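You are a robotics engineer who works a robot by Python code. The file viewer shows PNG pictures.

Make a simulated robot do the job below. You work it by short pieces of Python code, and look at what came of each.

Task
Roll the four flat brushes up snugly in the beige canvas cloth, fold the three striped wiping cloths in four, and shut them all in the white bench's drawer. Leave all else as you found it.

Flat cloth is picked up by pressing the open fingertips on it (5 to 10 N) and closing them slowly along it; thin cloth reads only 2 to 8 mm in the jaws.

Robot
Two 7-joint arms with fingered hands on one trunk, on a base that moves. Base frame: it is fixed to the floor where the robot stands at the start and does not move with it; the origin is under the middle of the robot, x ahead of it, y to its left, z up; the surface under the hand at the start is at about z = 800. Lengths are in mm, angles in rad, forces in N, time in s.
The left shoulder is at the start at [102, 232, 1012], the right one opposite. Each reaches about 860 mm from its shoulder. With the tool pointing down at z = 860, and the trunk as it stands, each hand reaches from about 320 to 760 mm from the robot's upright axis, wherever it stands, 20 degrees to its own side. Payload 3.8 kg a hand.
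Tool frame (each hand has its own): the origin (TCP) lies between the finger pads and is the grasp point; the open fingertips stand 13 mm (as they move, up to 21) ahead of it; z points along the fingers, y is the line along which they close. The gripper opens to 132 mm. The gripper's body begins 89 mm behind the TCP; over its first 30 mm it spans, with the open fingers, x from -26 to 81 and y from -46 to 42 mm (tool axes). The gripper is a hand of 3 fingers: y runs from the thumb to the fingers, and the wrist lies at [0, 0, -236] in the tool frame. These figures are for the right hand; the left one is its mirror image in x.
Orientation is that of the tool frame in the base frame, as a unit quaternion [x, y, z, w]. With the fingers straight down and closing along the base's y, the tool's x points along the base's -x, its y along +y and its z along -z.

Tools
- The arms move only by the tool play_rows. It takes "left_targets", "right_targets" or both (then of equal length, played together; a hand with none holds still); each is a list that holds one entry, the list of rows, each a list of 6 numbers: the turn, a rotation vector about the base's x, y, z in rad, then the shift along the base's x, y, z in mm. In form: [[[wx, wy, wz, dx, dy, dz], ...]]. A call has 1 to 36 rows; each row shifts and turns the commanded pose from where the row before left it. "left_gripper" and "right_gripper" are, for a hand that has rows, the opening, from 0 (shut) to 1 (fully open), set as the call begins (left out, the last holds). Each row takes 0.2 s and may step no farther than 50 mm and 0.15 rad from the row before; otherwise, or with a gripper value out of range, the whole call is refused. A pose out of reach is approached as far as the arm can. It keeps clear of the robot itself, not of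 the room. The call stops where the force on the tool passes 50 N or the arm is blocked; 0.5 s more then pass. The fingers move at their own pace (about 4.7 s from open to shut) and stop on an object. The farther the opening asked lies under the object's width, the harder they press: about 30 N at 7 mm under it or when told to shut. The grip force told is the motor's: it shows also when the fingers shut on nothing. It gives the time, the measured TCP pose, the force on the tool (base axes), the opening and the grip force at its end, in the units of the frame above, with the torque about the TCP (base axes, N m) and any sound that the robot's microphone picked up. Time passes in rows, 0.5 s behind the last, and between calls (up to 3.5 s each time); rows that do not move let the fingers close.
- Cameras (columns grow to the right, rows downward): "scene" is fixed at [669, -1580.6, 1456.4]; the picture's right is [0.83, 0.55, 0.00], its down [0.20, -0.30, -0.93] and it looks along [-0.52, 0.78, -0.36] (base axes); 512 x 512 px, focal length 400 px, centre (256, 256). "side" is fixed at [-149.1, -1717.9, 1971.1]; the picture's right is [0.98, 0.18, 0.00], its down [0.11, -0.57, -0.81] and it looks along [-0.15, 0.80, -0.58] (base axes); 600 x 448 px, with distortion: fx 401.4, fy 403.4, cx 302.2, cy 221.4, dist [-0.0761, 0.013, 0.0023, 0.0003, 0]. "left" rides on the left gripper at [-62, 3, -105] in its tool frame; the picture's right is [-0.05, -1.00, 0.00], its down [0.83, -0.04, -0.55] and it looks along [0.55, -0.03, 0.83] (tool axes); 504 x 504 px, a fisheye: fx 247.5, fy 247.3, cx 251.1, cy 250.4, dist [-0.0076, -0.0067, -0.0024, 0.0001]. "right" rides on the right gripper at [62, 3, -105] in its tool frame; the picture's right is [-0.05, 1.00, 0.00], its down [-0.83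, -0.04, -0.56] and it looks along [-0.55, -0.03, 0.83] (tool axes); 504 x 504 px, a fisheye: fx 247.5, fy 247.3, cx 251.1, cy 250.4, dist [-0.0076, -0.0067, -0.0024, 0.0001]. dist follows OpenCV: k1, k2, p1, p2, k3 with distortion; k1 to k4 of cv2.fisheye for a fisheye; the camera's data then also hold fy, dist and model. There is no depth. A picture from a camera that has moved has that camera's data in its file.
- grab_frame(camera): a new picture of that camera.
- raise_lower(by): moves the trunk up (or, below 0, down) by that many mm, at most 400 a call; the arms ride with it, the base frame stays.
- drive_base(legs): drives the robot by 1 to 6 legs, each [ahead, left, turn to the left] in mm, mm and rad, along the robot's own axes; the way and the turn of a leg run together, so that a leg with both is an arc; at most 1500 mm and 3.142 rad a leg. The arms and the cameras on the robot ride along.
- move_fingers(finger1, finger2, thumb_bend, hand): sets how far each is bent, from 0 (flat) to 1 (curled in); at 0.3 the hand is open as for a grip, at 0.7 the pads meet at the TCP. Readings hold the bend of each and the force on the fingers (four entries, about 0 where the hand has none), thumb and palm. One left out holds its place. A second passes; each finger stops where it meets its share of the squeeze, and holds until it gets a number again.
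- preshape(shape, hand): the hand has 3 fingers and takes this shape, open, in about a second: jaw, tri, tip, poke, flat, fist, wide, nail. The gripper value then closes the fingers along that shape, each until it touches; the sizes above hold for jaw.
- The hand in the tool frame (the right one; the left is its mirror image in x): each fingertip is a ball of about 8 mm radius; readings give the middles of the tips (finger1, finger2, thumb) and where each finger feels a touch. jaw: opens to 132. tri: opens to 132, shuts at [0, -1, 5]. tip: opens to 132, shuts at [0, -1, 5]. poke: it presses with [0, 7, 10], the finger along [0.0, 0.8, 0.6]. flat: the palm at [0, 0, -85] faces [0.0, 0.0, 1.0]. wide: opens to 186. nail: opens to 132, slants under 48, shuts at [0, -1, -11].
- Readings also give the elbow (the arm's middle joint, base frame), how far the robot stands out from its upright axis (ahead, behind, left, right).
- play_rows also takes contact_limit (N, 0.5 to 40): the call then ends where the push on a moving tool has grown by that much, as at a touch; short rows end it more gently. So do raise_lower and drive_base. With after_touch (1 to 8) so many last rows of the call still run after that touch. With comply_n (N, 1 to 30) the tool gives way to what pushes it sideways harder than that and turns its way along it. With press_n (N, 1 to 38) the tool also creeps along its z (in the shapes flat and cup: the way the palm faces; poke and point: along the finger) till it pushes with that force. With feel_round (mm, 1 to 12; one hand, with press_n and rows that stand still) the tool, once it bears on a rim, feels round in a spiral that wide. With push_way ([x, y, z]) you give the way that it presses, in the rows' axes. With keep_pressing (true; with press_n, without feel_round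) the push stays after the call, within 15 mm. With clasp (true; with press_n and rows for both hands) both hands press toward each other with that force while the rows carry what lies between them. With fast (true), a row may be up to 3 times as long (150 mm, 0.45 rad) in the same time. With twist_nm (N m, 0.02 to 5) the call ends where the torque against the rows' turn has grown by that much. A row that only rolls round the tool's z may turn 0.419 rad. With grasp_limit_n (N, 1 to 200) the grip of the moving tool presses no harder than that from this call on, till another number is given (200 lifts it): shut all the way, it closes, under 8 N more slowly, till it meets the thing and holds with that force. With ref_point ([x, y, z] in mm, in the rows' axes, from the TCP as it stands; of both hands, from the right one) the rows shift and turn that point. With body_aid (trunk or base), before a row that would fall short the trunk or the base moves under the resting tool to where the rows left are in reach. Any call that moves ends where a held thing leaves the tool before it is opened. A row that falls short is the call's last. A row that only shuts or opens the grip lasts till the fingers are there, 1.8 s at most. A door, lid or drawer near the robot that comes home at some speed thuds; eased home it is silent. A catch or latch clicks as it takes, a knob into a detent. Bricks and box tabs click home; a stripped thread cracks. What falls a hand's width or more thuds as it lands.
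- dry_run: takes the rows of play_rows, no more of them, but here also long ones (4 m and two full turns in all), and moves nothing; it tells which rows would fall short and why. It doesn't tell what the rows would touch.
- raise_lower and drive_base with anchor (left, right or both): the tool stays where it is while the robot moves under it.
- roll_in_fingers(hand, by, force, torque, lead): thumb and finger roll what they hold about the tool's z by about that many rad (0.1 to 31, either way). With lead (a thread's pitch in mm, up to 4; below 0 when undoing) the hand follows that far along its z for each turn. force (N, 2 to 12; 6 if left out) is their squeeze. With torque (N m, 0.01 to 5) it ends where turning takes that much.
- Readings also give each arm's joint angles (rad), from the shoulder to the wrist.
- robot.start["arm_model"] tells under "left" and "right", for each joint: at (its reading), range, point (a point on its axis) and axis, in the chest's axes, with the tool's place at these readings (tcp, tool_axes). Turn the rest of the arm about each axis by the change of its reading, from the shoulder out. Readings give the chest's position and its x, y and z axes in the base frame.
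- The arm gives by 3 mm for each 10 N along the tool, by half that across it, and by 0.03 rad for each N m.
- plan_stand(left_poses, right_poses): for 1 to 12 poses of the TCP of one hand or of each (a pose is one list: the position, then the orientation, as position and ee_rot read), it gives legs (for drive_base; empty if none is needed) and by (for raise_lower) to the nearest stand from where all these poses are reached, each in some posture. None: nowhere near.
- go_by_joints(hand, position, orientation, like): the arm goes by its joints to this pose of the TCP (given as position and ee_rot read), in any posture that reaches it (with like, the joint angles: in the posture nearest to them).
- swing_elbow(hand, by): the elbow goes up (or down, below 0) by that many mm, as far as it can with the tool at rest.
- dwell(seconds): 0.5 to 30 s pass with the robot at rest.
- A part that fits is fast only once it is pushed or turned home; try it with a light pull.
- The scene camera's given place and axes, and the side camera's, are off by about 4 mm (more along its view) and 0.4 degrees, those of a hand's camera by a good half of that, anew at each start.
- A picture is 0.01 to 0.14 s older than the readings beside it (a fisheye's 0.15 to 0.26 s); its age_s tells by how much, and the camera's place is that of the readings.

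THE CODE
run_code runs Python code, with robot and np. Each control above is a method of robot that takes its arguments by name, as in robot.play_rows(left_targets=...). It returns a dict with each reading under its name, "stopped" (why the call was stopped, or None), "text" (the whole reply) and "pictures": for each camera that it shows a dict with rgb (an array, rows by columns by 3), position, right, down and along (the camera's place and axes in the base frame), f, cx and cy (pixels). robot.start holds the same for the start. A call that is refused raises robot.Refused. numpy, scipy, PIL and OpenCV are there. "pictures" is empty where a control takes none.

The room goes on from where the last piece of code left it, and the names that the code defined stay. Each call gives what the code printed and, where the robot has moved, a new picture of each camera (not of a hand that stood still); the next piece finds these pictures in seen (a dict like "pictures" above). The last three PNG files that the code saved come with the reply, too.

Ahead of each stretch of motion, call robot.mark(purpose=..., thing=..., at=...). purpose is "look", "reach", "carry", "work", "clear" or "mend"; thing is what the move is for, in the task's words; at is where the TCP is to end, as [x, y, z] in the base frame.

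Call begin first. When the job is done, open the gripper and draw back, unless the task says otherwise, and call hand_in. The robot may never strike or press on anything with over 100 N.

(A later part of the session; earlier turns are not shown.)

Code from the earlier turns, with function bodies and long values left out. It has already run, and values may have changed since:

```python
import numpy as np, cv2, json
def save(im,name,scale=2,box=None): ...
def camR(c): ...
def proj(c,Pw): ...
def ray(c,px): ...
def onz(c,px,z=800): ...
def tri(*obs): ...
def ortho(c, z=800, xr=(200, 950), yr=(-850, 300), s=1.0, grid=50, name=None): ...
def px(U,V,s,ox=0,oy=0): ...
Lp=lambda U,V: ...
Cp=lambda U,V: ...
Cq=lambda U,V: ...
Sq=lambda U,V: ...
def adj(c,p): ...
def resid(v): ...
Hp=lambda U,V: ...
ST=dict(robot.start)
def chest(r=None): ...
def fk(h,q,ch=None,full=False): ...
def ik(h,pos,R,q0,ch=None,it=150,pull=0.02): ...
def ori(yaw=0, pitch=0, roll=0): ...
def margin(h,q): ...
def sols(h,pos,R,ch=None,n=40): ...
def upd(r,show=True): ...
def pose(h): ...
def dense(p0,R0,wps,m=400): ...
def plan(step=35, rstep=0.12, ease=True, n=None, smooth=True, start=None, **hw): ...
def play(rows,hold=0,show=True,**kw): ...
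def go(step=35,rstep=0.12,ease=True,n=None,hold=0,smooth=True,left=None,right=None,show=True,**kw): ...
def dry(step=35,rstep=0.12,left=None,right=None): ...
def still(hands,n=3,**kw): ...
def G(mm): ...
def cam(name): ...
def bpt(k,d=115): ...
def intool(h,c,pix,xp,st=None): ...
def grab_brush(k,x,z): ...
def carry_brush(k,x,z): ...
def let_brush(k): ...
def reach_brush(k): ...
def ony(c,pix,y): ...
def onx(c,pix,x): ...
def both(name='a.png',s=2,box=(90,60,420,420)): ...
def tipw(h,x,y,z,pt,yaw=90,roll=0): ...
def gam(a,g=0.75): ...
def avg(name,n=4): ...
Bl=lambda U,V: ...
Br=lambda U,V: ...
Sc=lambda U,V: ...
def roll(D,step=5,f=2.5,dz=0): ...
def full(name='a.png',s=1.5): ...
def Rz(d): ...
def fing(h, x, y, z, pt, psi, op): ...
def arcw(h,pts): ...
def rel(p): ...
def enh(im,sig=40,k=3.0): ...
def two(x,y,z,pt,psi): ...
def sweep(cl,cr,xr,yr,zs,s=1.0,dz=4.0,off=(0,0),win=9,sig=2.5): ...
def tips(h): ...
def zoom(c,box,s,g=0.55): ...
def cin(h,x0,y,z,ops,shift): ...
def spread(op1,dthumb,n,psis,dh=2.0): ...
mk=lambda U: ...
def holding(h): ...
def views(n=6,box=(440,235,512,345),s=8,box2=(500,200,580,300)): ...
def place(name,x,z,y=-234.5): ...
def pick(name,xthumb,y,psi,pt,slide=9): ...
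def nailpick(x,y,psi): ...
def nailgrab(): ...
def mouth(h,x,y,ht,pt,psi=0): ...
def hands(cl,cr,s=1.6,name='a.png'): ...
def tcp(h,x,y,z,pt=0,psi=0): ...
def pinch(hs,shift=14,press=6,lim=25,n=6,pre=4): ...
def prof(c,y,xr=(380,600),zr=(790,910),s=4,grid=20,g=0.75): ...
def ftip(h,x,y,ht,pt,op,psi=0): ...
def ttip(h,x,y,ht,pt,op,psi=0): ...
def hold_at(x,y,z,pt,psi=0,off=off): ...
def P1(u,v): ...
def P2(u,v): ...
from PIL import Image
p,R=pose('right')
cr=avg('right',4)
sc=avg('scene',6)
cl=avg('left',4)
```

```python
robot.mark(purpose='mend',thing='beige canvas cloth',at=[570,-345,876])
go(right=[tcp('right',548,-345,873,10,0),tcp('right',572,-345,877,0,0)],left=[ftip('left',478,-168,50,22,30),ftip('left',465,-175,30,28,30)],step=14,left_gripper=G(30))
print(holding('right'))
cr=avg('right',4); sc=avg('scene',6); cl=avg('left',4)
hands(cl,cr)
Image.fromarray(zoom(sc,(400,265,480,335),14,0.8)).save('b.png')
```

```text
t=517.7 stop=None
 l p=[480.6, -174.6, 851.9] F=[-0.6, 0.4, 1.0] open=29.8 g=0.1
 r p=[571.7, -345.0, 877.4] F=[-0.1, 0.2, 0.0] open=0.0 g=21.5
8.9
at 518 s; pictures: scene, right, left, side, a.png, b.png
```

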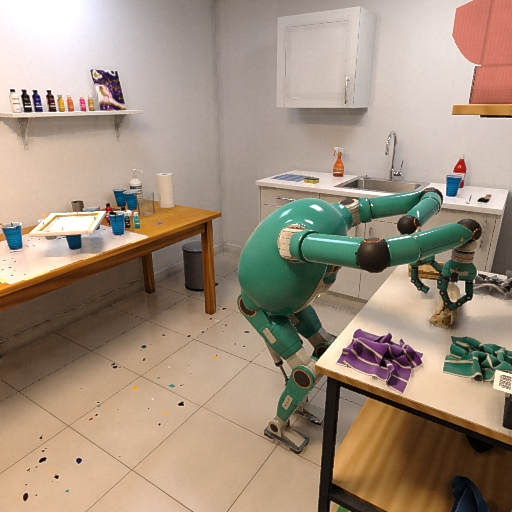

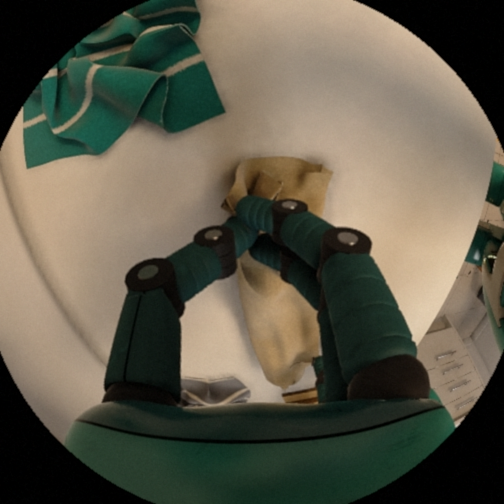

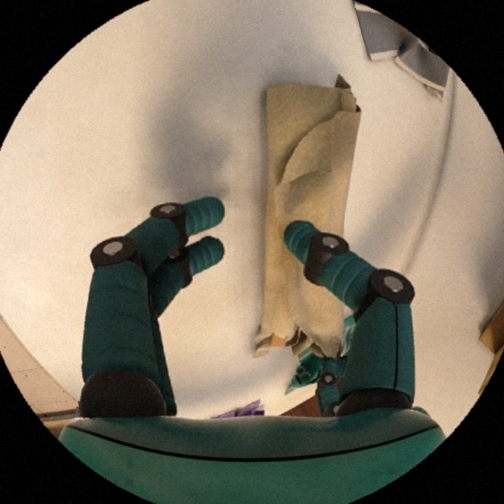

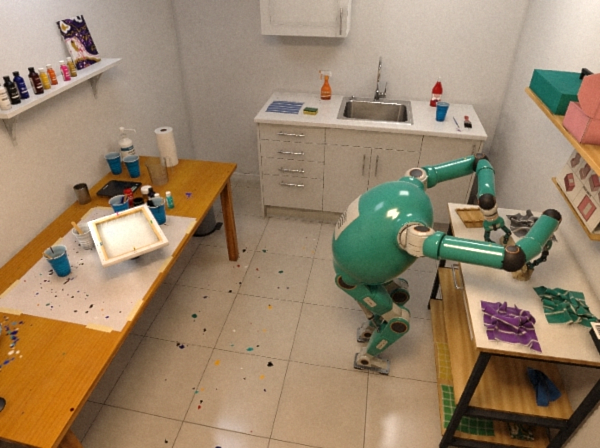

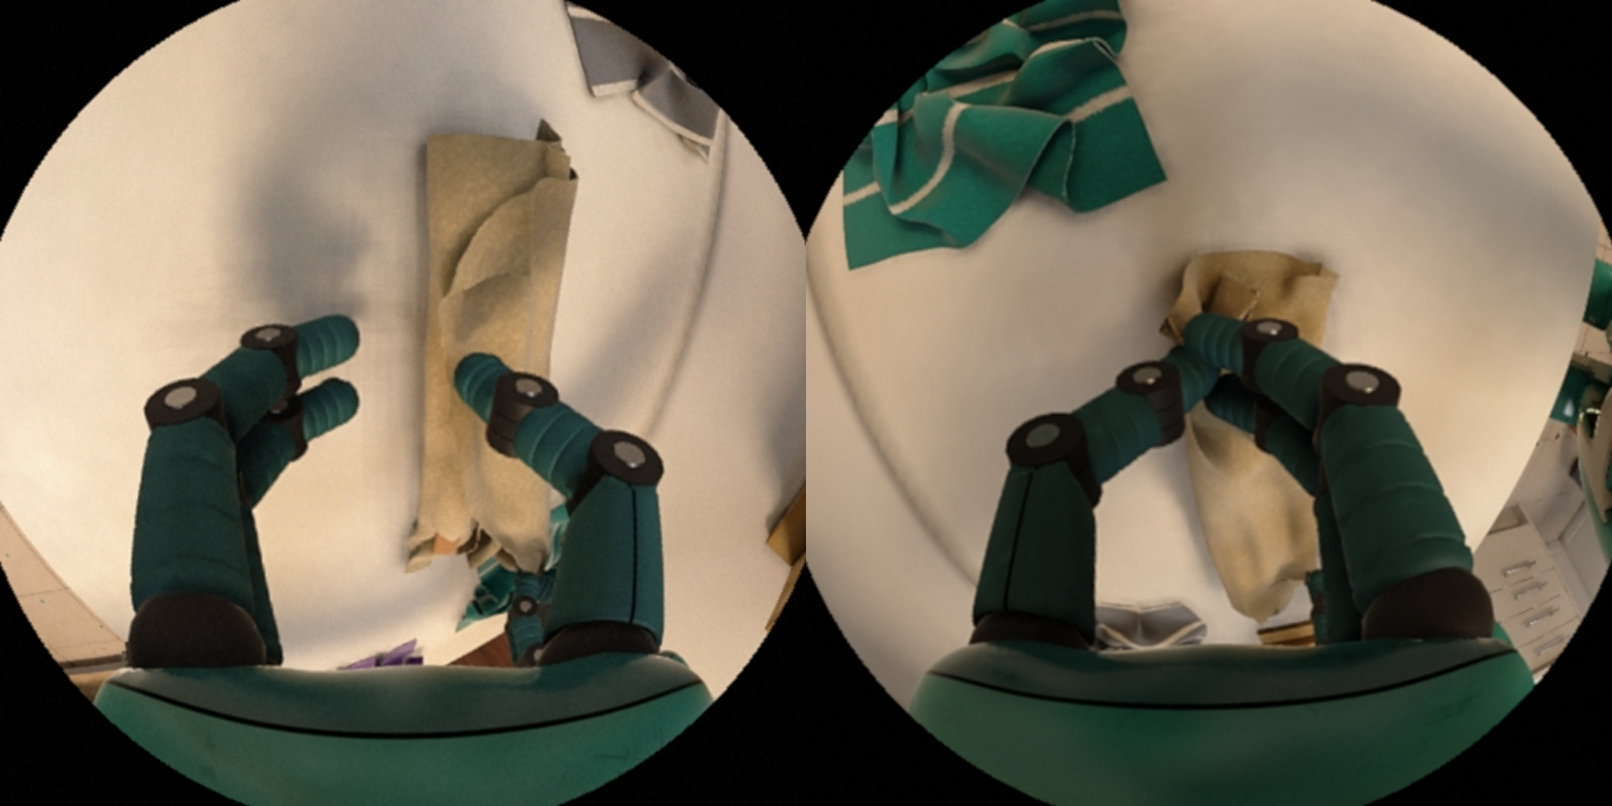

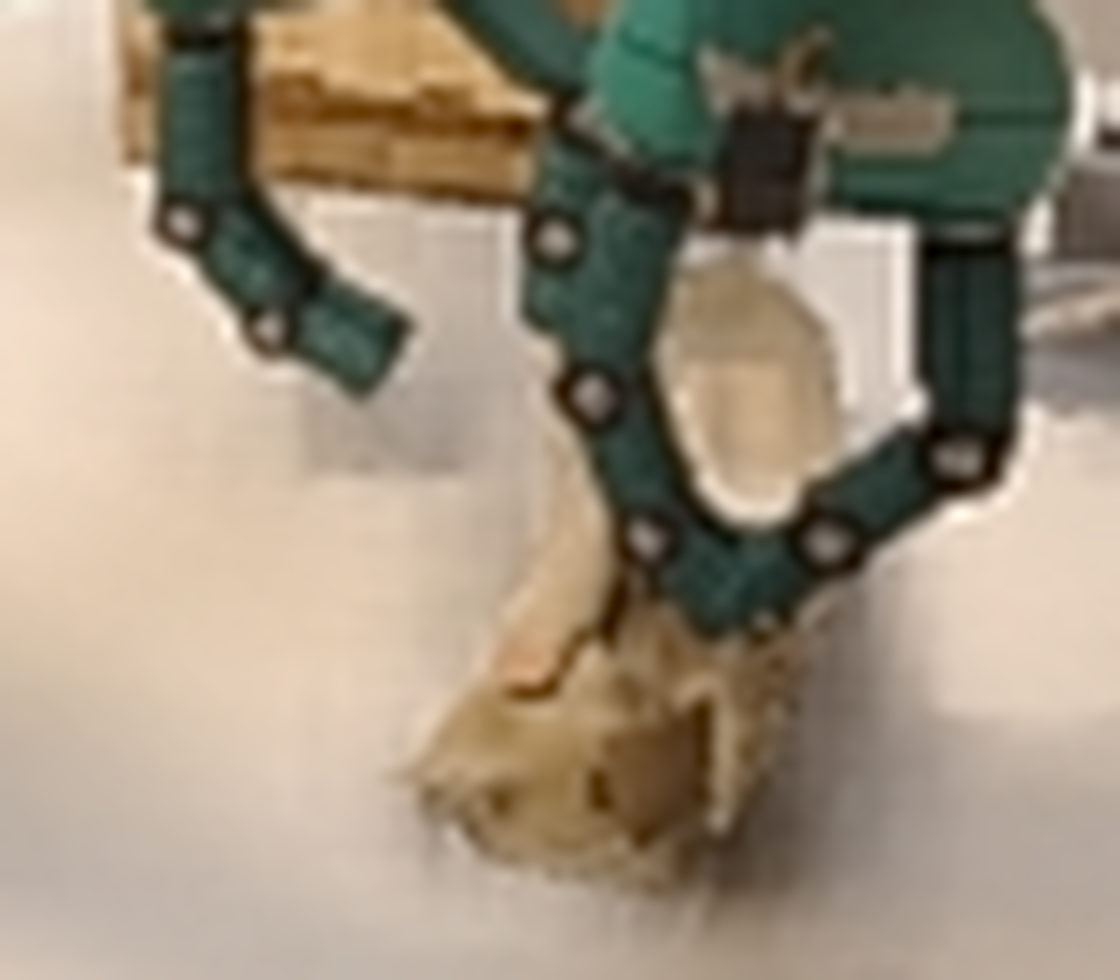

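```python
cl=avg('left',10); cr=avg('right',10); sc=avg('scene',10); sd=avg('side',10)
o2=ortho(cl,z=825,xr=(480,620),yr=(-400,-60),s=5,grid=20,name='a.png')
o1=ortho(cr,z=821,xr=(480,620),yr=(-400,-20),s=4.5,grid=20,name='b.png')
Image.fromarray(np.hstack([zoom(cl,(250,65,380,225),6,0.9),zoom(cl,(240,290,360,386),10,0.9)])).save('c.png')
print(cl['position'],cr['position'])
```

```text
[ 428.6 -112.2  943.6] [ 567.7 -406.9  981.8]
at 518 s; pictures: a.png, b.png, c.png
```

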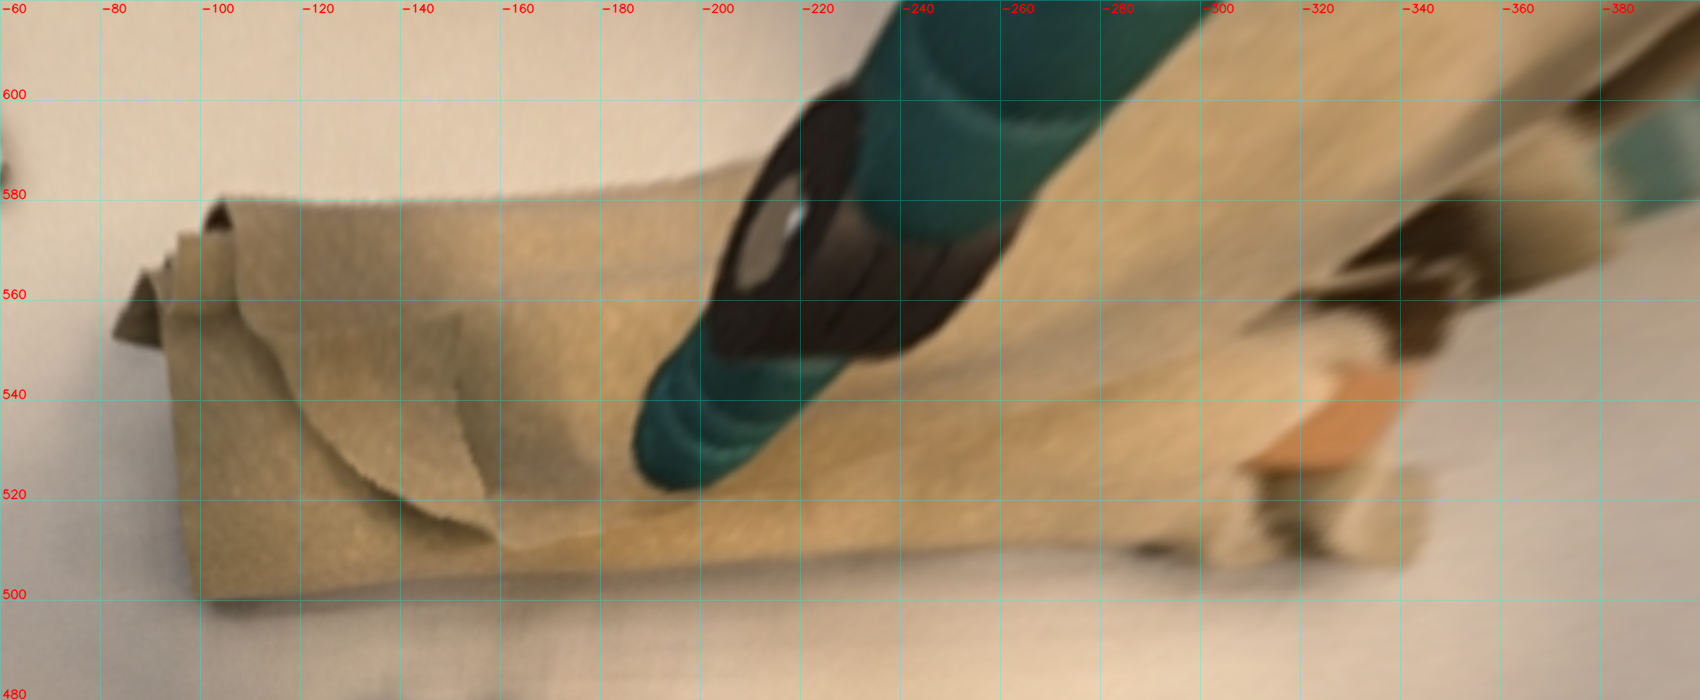

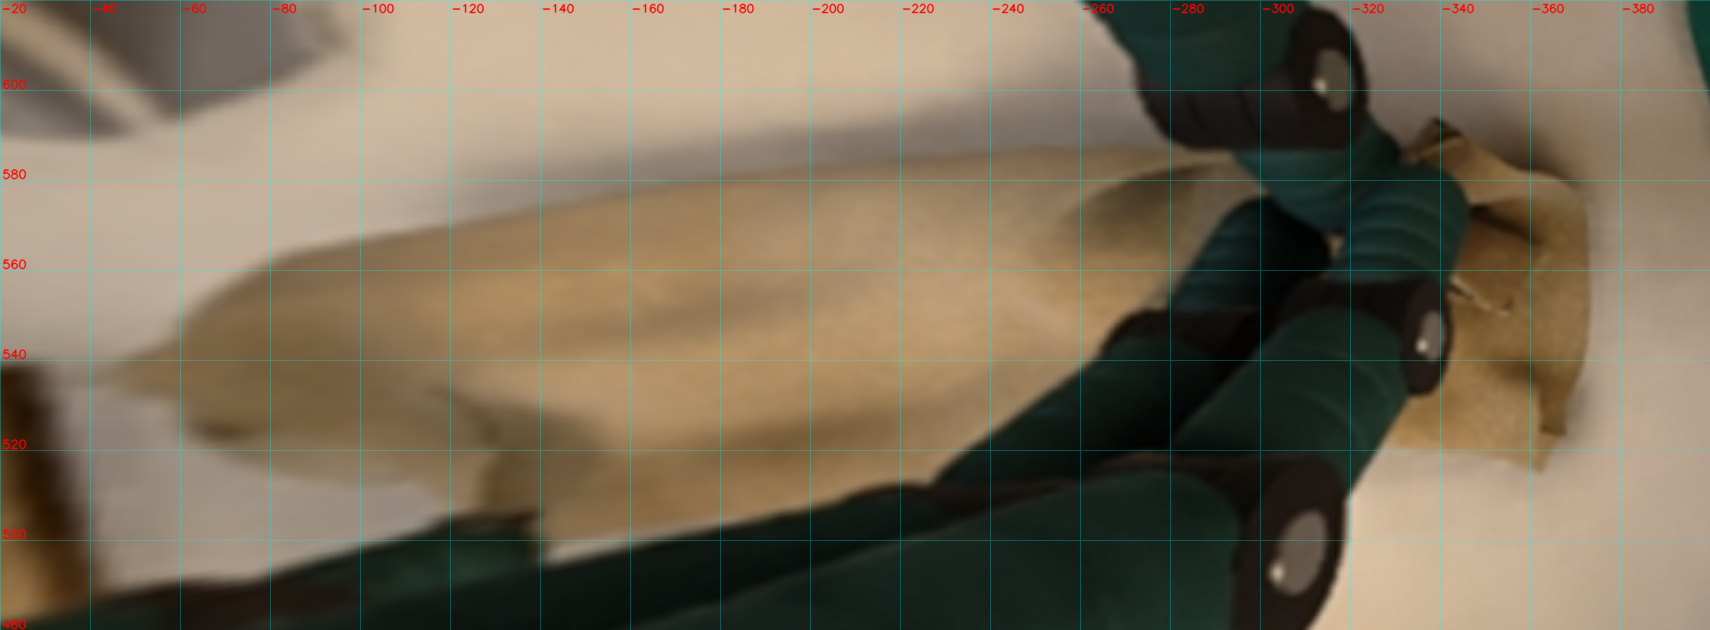

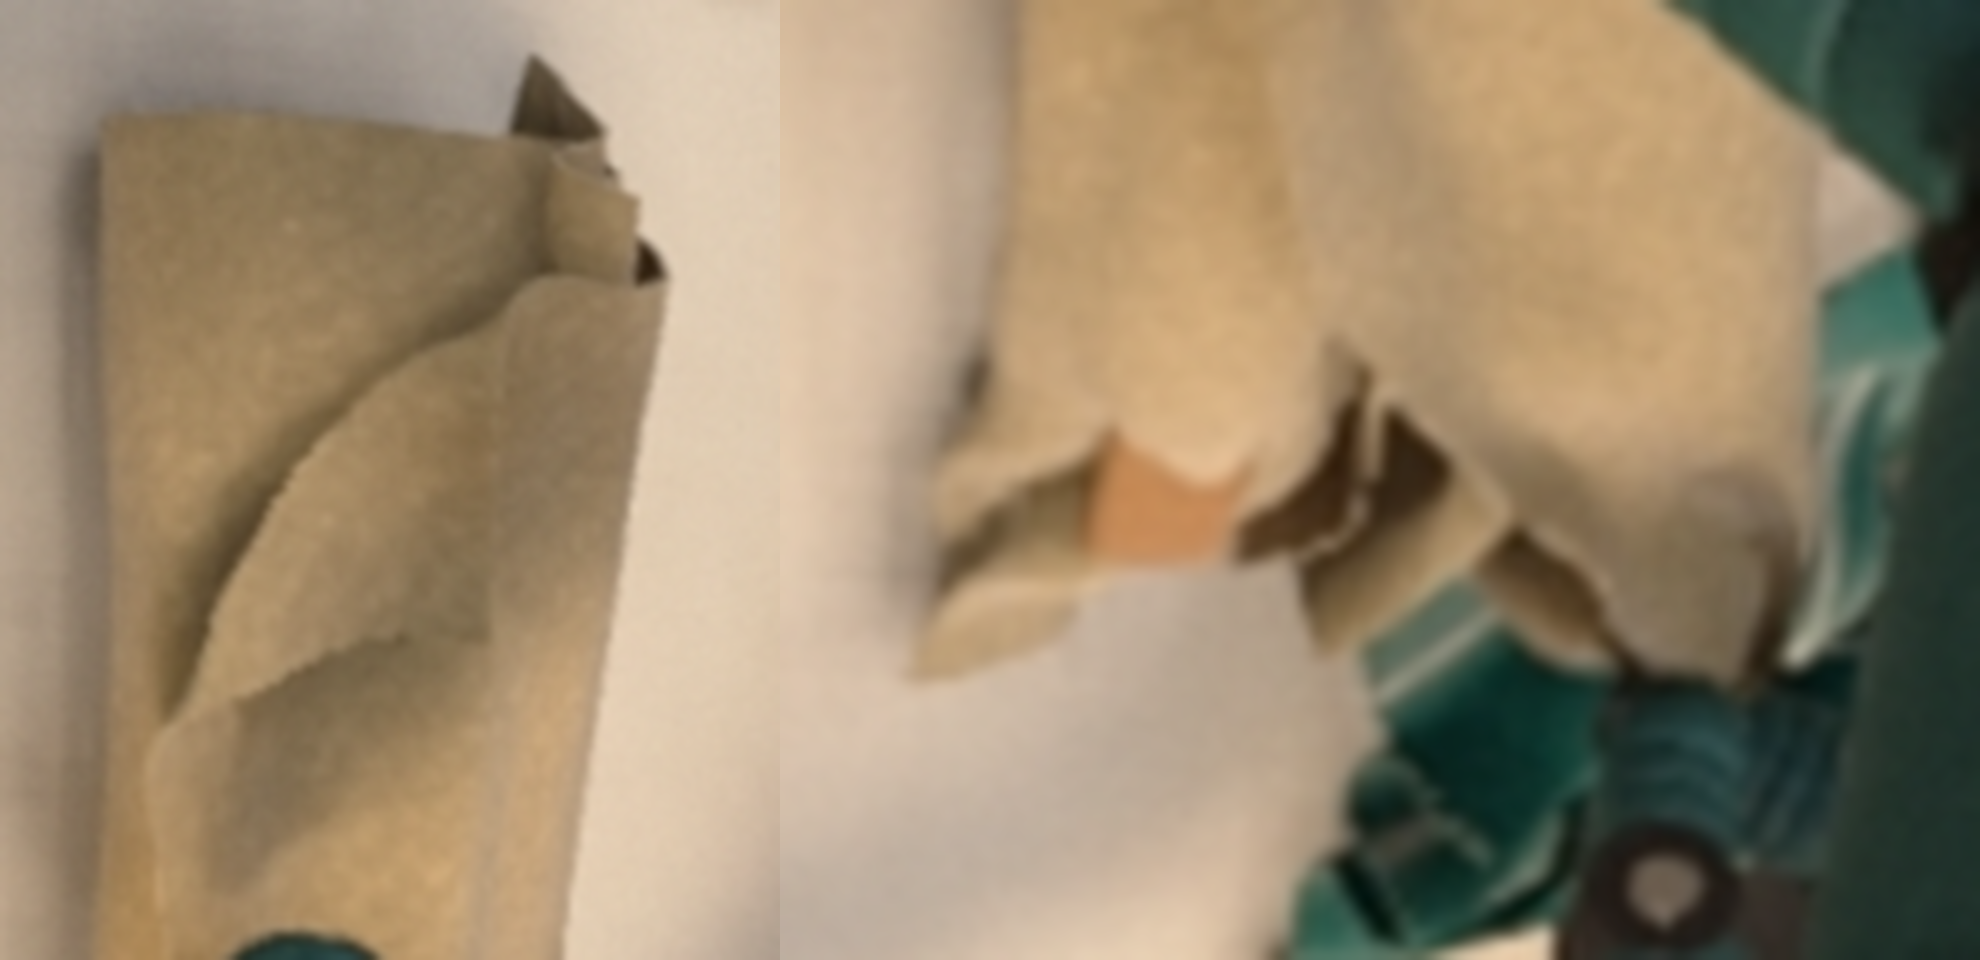

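```python
cl0=cl
robot.mark(purpose='mend',thing='beige canvas cloth',at=[520,-160,866])
go(left=[ftip('left',485,-165,44,20,30),ftip('left',503,-160,50,8,30)],step=14)
cl=avg('left',10)
print(cl['position'],cl0['position'])
a=ortho(cl,z=828,xr=(485,600),yr=(-230,-70),s=6,grid=10,name='a.png')
b=ortho(cl0,z=828,xr=(485,600),yr=(-230,-70),s=6,grid=10,name='b.png')
```

```text
t=519.2 stop=None
 l p=[522.2, -160.2, 864.6] F=[-0.1, 0.3, 0.4] open=29.8 g=0.1
 r p=[571.7, -345.0, 877.4] F=[-0.2, 0.2, 0.0] open=0.0 g=22.0
[504.7 -97.8 968.3] [ 428.6 -112.2  943.6]
at 519 s; pictures: scene, left, side, a.png, b.png
```

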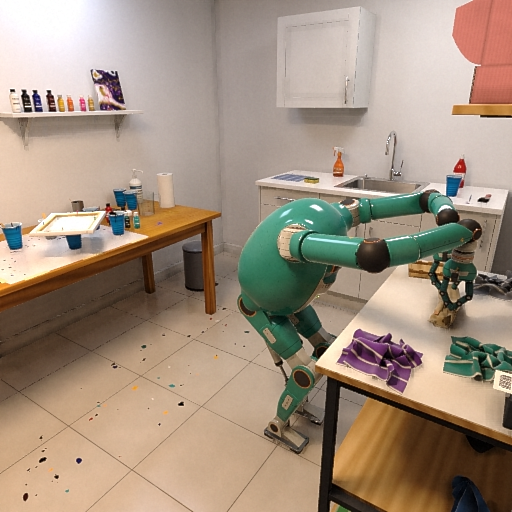

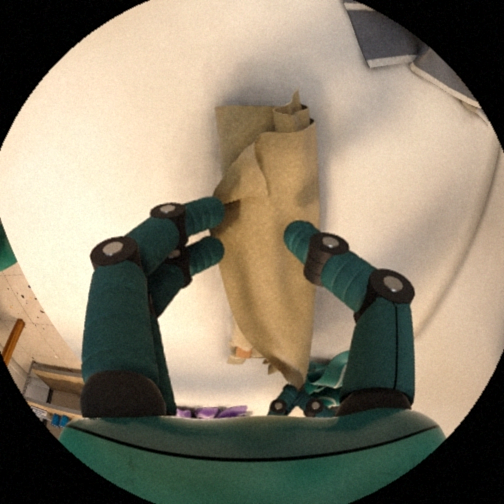

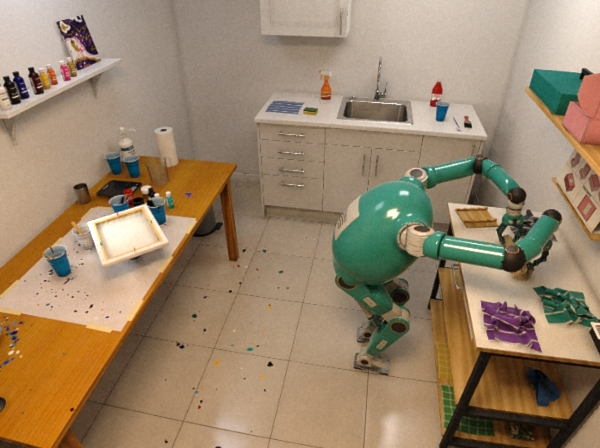

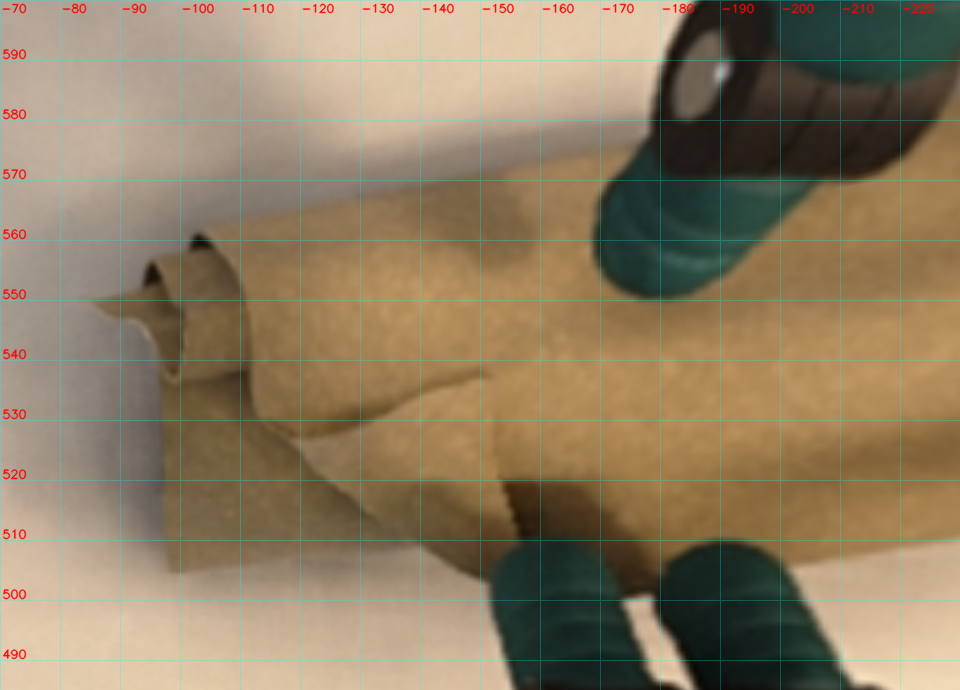

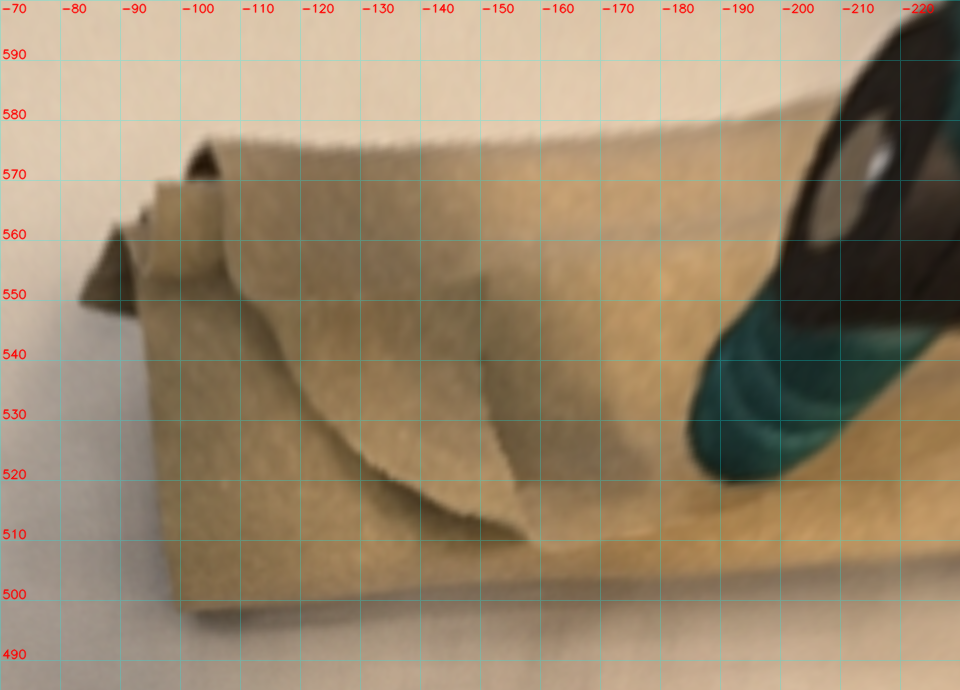

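```python
robot.mark(purpose='mend',thing='beige canvas cloth',at=[517,-172,845])
go(left=[ftip('left',488,-170,42,22,30),ftip('left',490,-172,22,30,30),ftip('left',508,-172,22.5,30,30),ftip('left',515,-172,28,30,30)],step=12)
print(tips('left').round(1).tolist())
cl=avg('left',6)
Image.fromarray(zoom(cl,(160,120,360,320),4.5,0.9)).save('a.png')
```

```text
t=521.1 stop=None
 l p=[530.1, -171.5, 850.5] F=[-0.1, 0.0, 0.8] open=29.8 g=0.1
 r p=[571.6, -345.0, 877.4] F=[-0.1, 0.2, 0.0] open=0.0 g=22.2
[[513.0, -159.6, 834.4], [512.4, -184.0, 834.8], [552.7, -171.3, 859.3]]
at 521 s; pictures: scene, left, side, a.png
```

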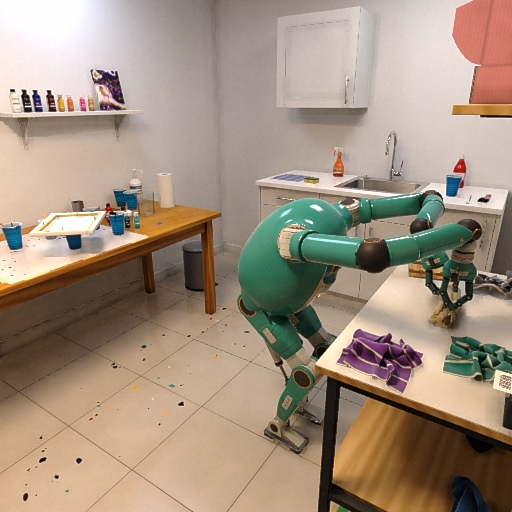

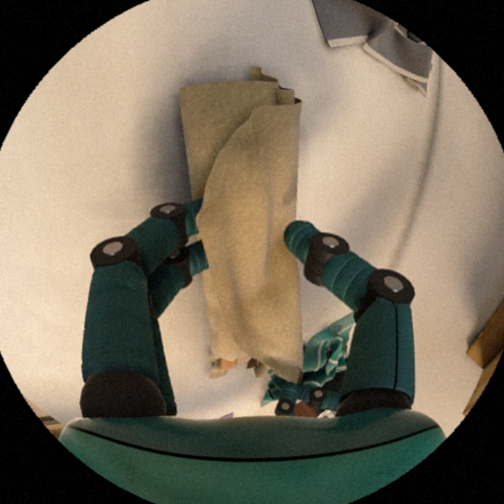

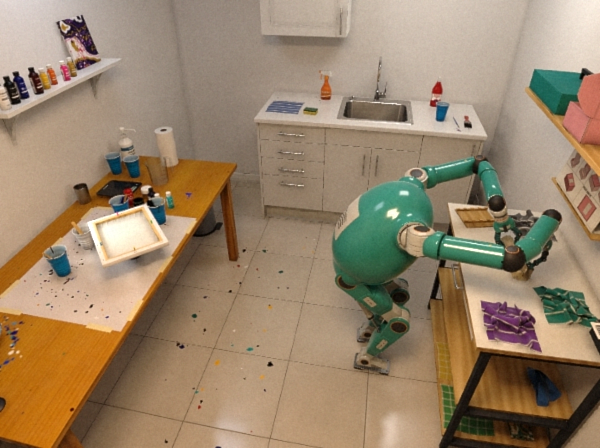

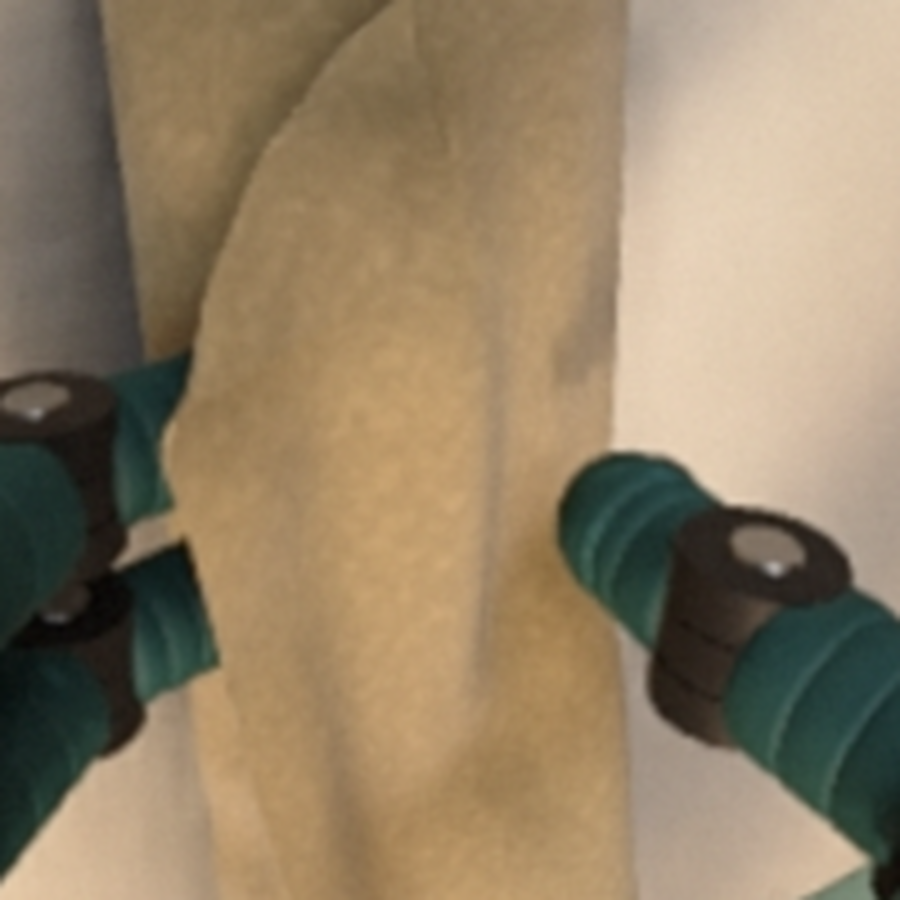

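```python
p,R=pose('left')
go(left=[(p+[-3,0,8],R)],n=5,ease=False,hold=2,left_gripper=0,grasp_limit_n=20)
print(holding('left'),holding('right'))
if holding('left')>=8.5:
    robot.mark(purpose='mend',thing='beige canvas cloth',at=[610,-172,880])
    go(left=[tcp('left',545,-172,885,20,0),tcp('left',580,-172,897,8,0),tcp('left',615,-172,880,-5,0)],right=[tcp('right',578,-345,878,0,0),tcp('right',595,-345,876,-3,0),tcp('right',618,-345,862,-6,0)],step=16)
    print(holding('left'),holding('right'))
cr=avg('right',4); sc=avg('scene',6); cl=avg('left',4)
hands(cl,cr)
Image.fromarray(zoom(sc,(405,265,485,335),14,0.8)).save('b.png')
```

```text
t=523.1 stop=None
 l p=[527.6, -172.0, 857.7] F=[-0.1, 0.4, 1.1] open=0.0 g=19.7
 r p=[571.6, -345.0, 877.4] F=[-0.2, 0.2, -0.1] open=0.0 g=21.5
11.6 8.9
t=525.8 stop=None
 l p=[614.8, -172.1, 880.4] F=[-0.5, -0.2, 0.7] open=0.0 g=20.1
 r p=[618.6, -345.4, 861.6] F=[-0.5, 0.3, -0.1] open=0.0 g=21.7
9.9 8.9
at 526 s; pictures: scene, right, left, side, a.png, b.png
```

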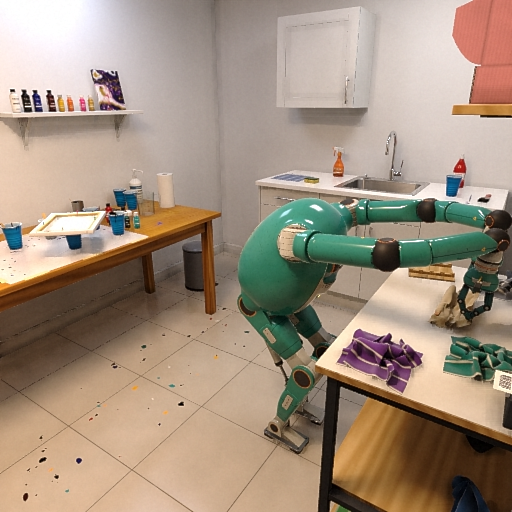

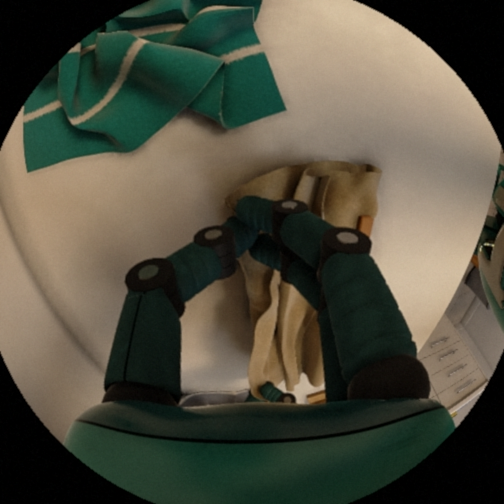

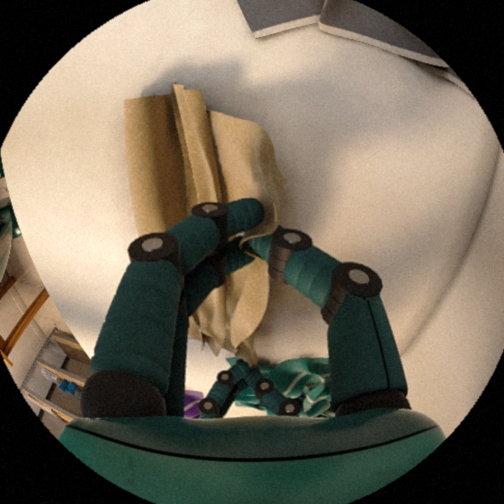

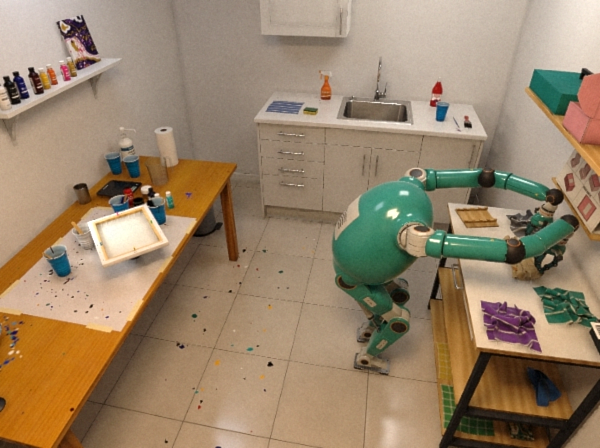

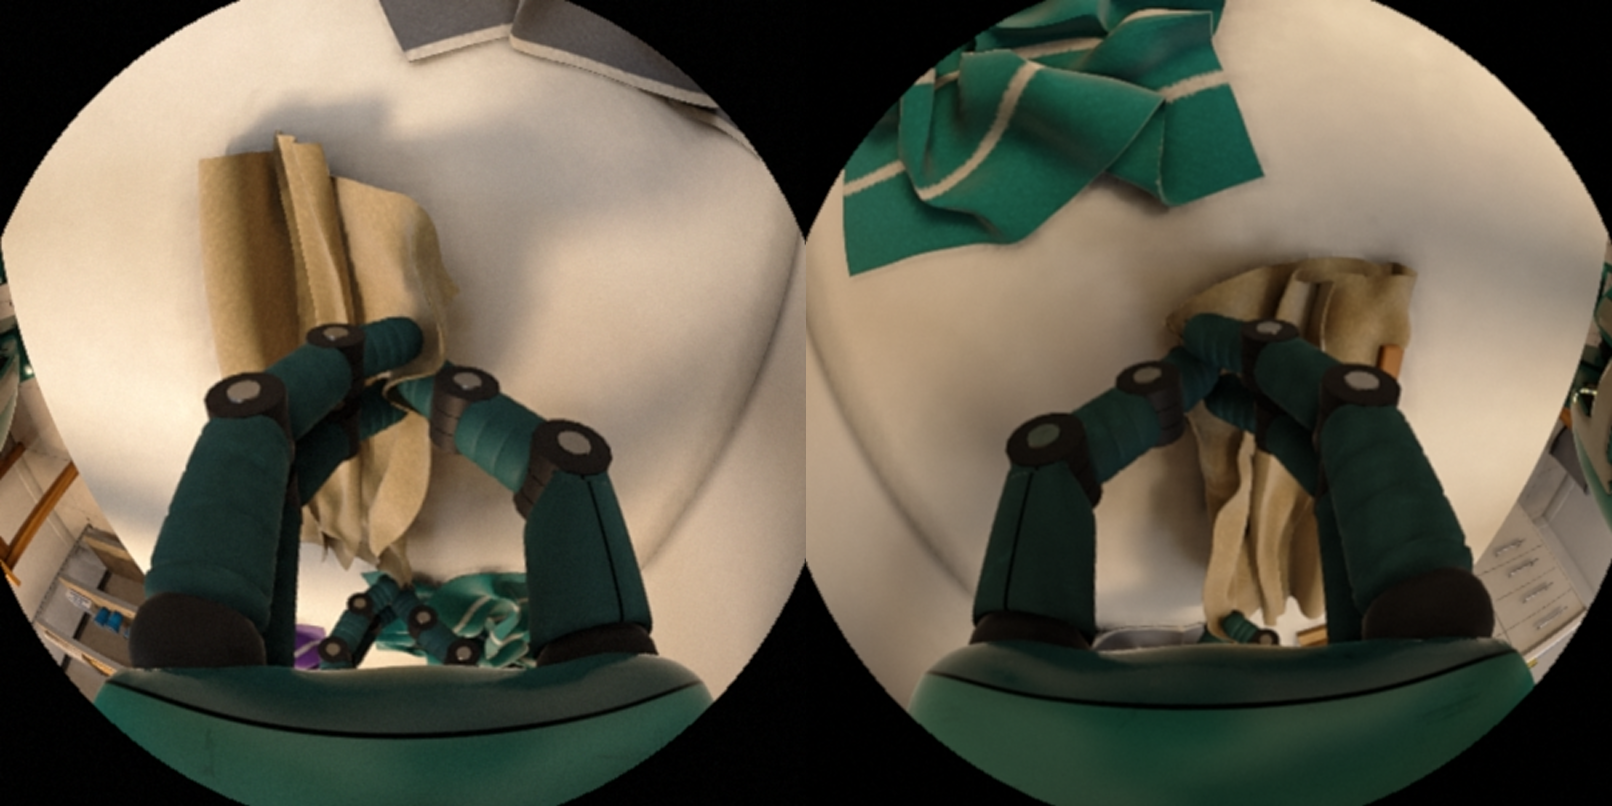

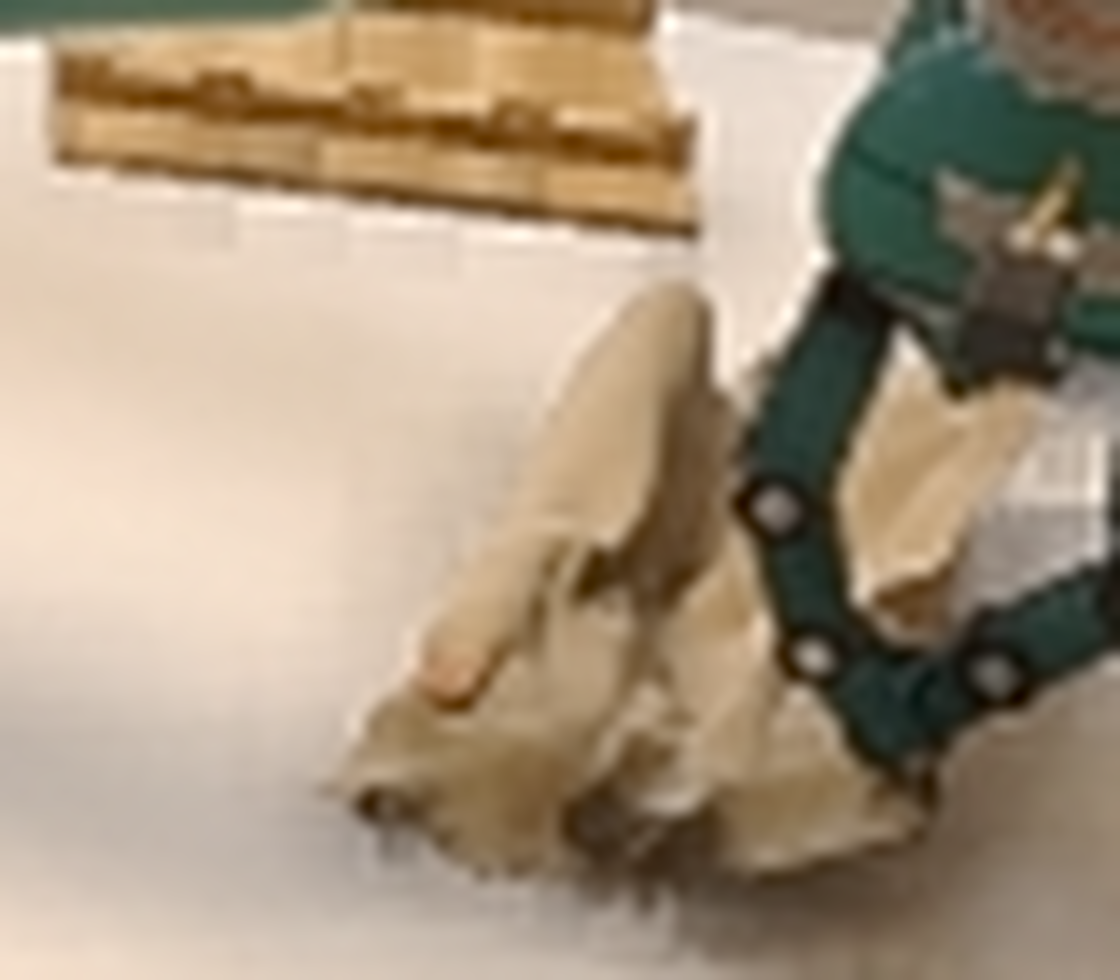

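```python
go(left=[tcp('left',640,-172,860,-4,0),tcp('left',658,-172,828,0,0)],right=[tcp('right',636,-345,848,-5,0),tcp('right',650,-345,824,-2,0)],step=16)
print(holding('left'),holding('right'))
still(['left','right'],4,left_gripper=G(28),right_gripper=G(28),show=False)
go(left=[tcp('left',660,-168,860,3,0),tcp('left',610,-130,895,8,0)],right=[tcp('right',652,-345,858,3,0),tcp('right',610,-335,892,8,0)],step=25,left_gripper=G(50),right_gripper=G(50),hold=1)
cr=avg('right',6); sc=avg('scene',6); cl=avg('left',6)
hands(cl,cr)
Image.fromarray(zoom(sc,(410,275,490,345),14,0.8)).save('b.png')
```

```text
t=527.5 stop=None
 l p=[657.6, -171.7, 828.3] F=[-0.5, -0.2, 0.9] open=0.0 g=19.5
 r p=[649.8, -344.9, 824.1] F=[-0.4, 0.2, 0.2] open=0.0 g=22.3
9.2 8.9
t=530.9 stop=None
 l p=[610.0, -129.7, 894.1] F=[0.0, 0.2, 1.1] open=50.2 g=0.0
 r p=[610.0, -335.2, 891.7] F=[-0.1, 0.0, 0.1] open=50.3 g=0.0
at 531 s; pictures: scene, right, left, side, a.png, b.png
```

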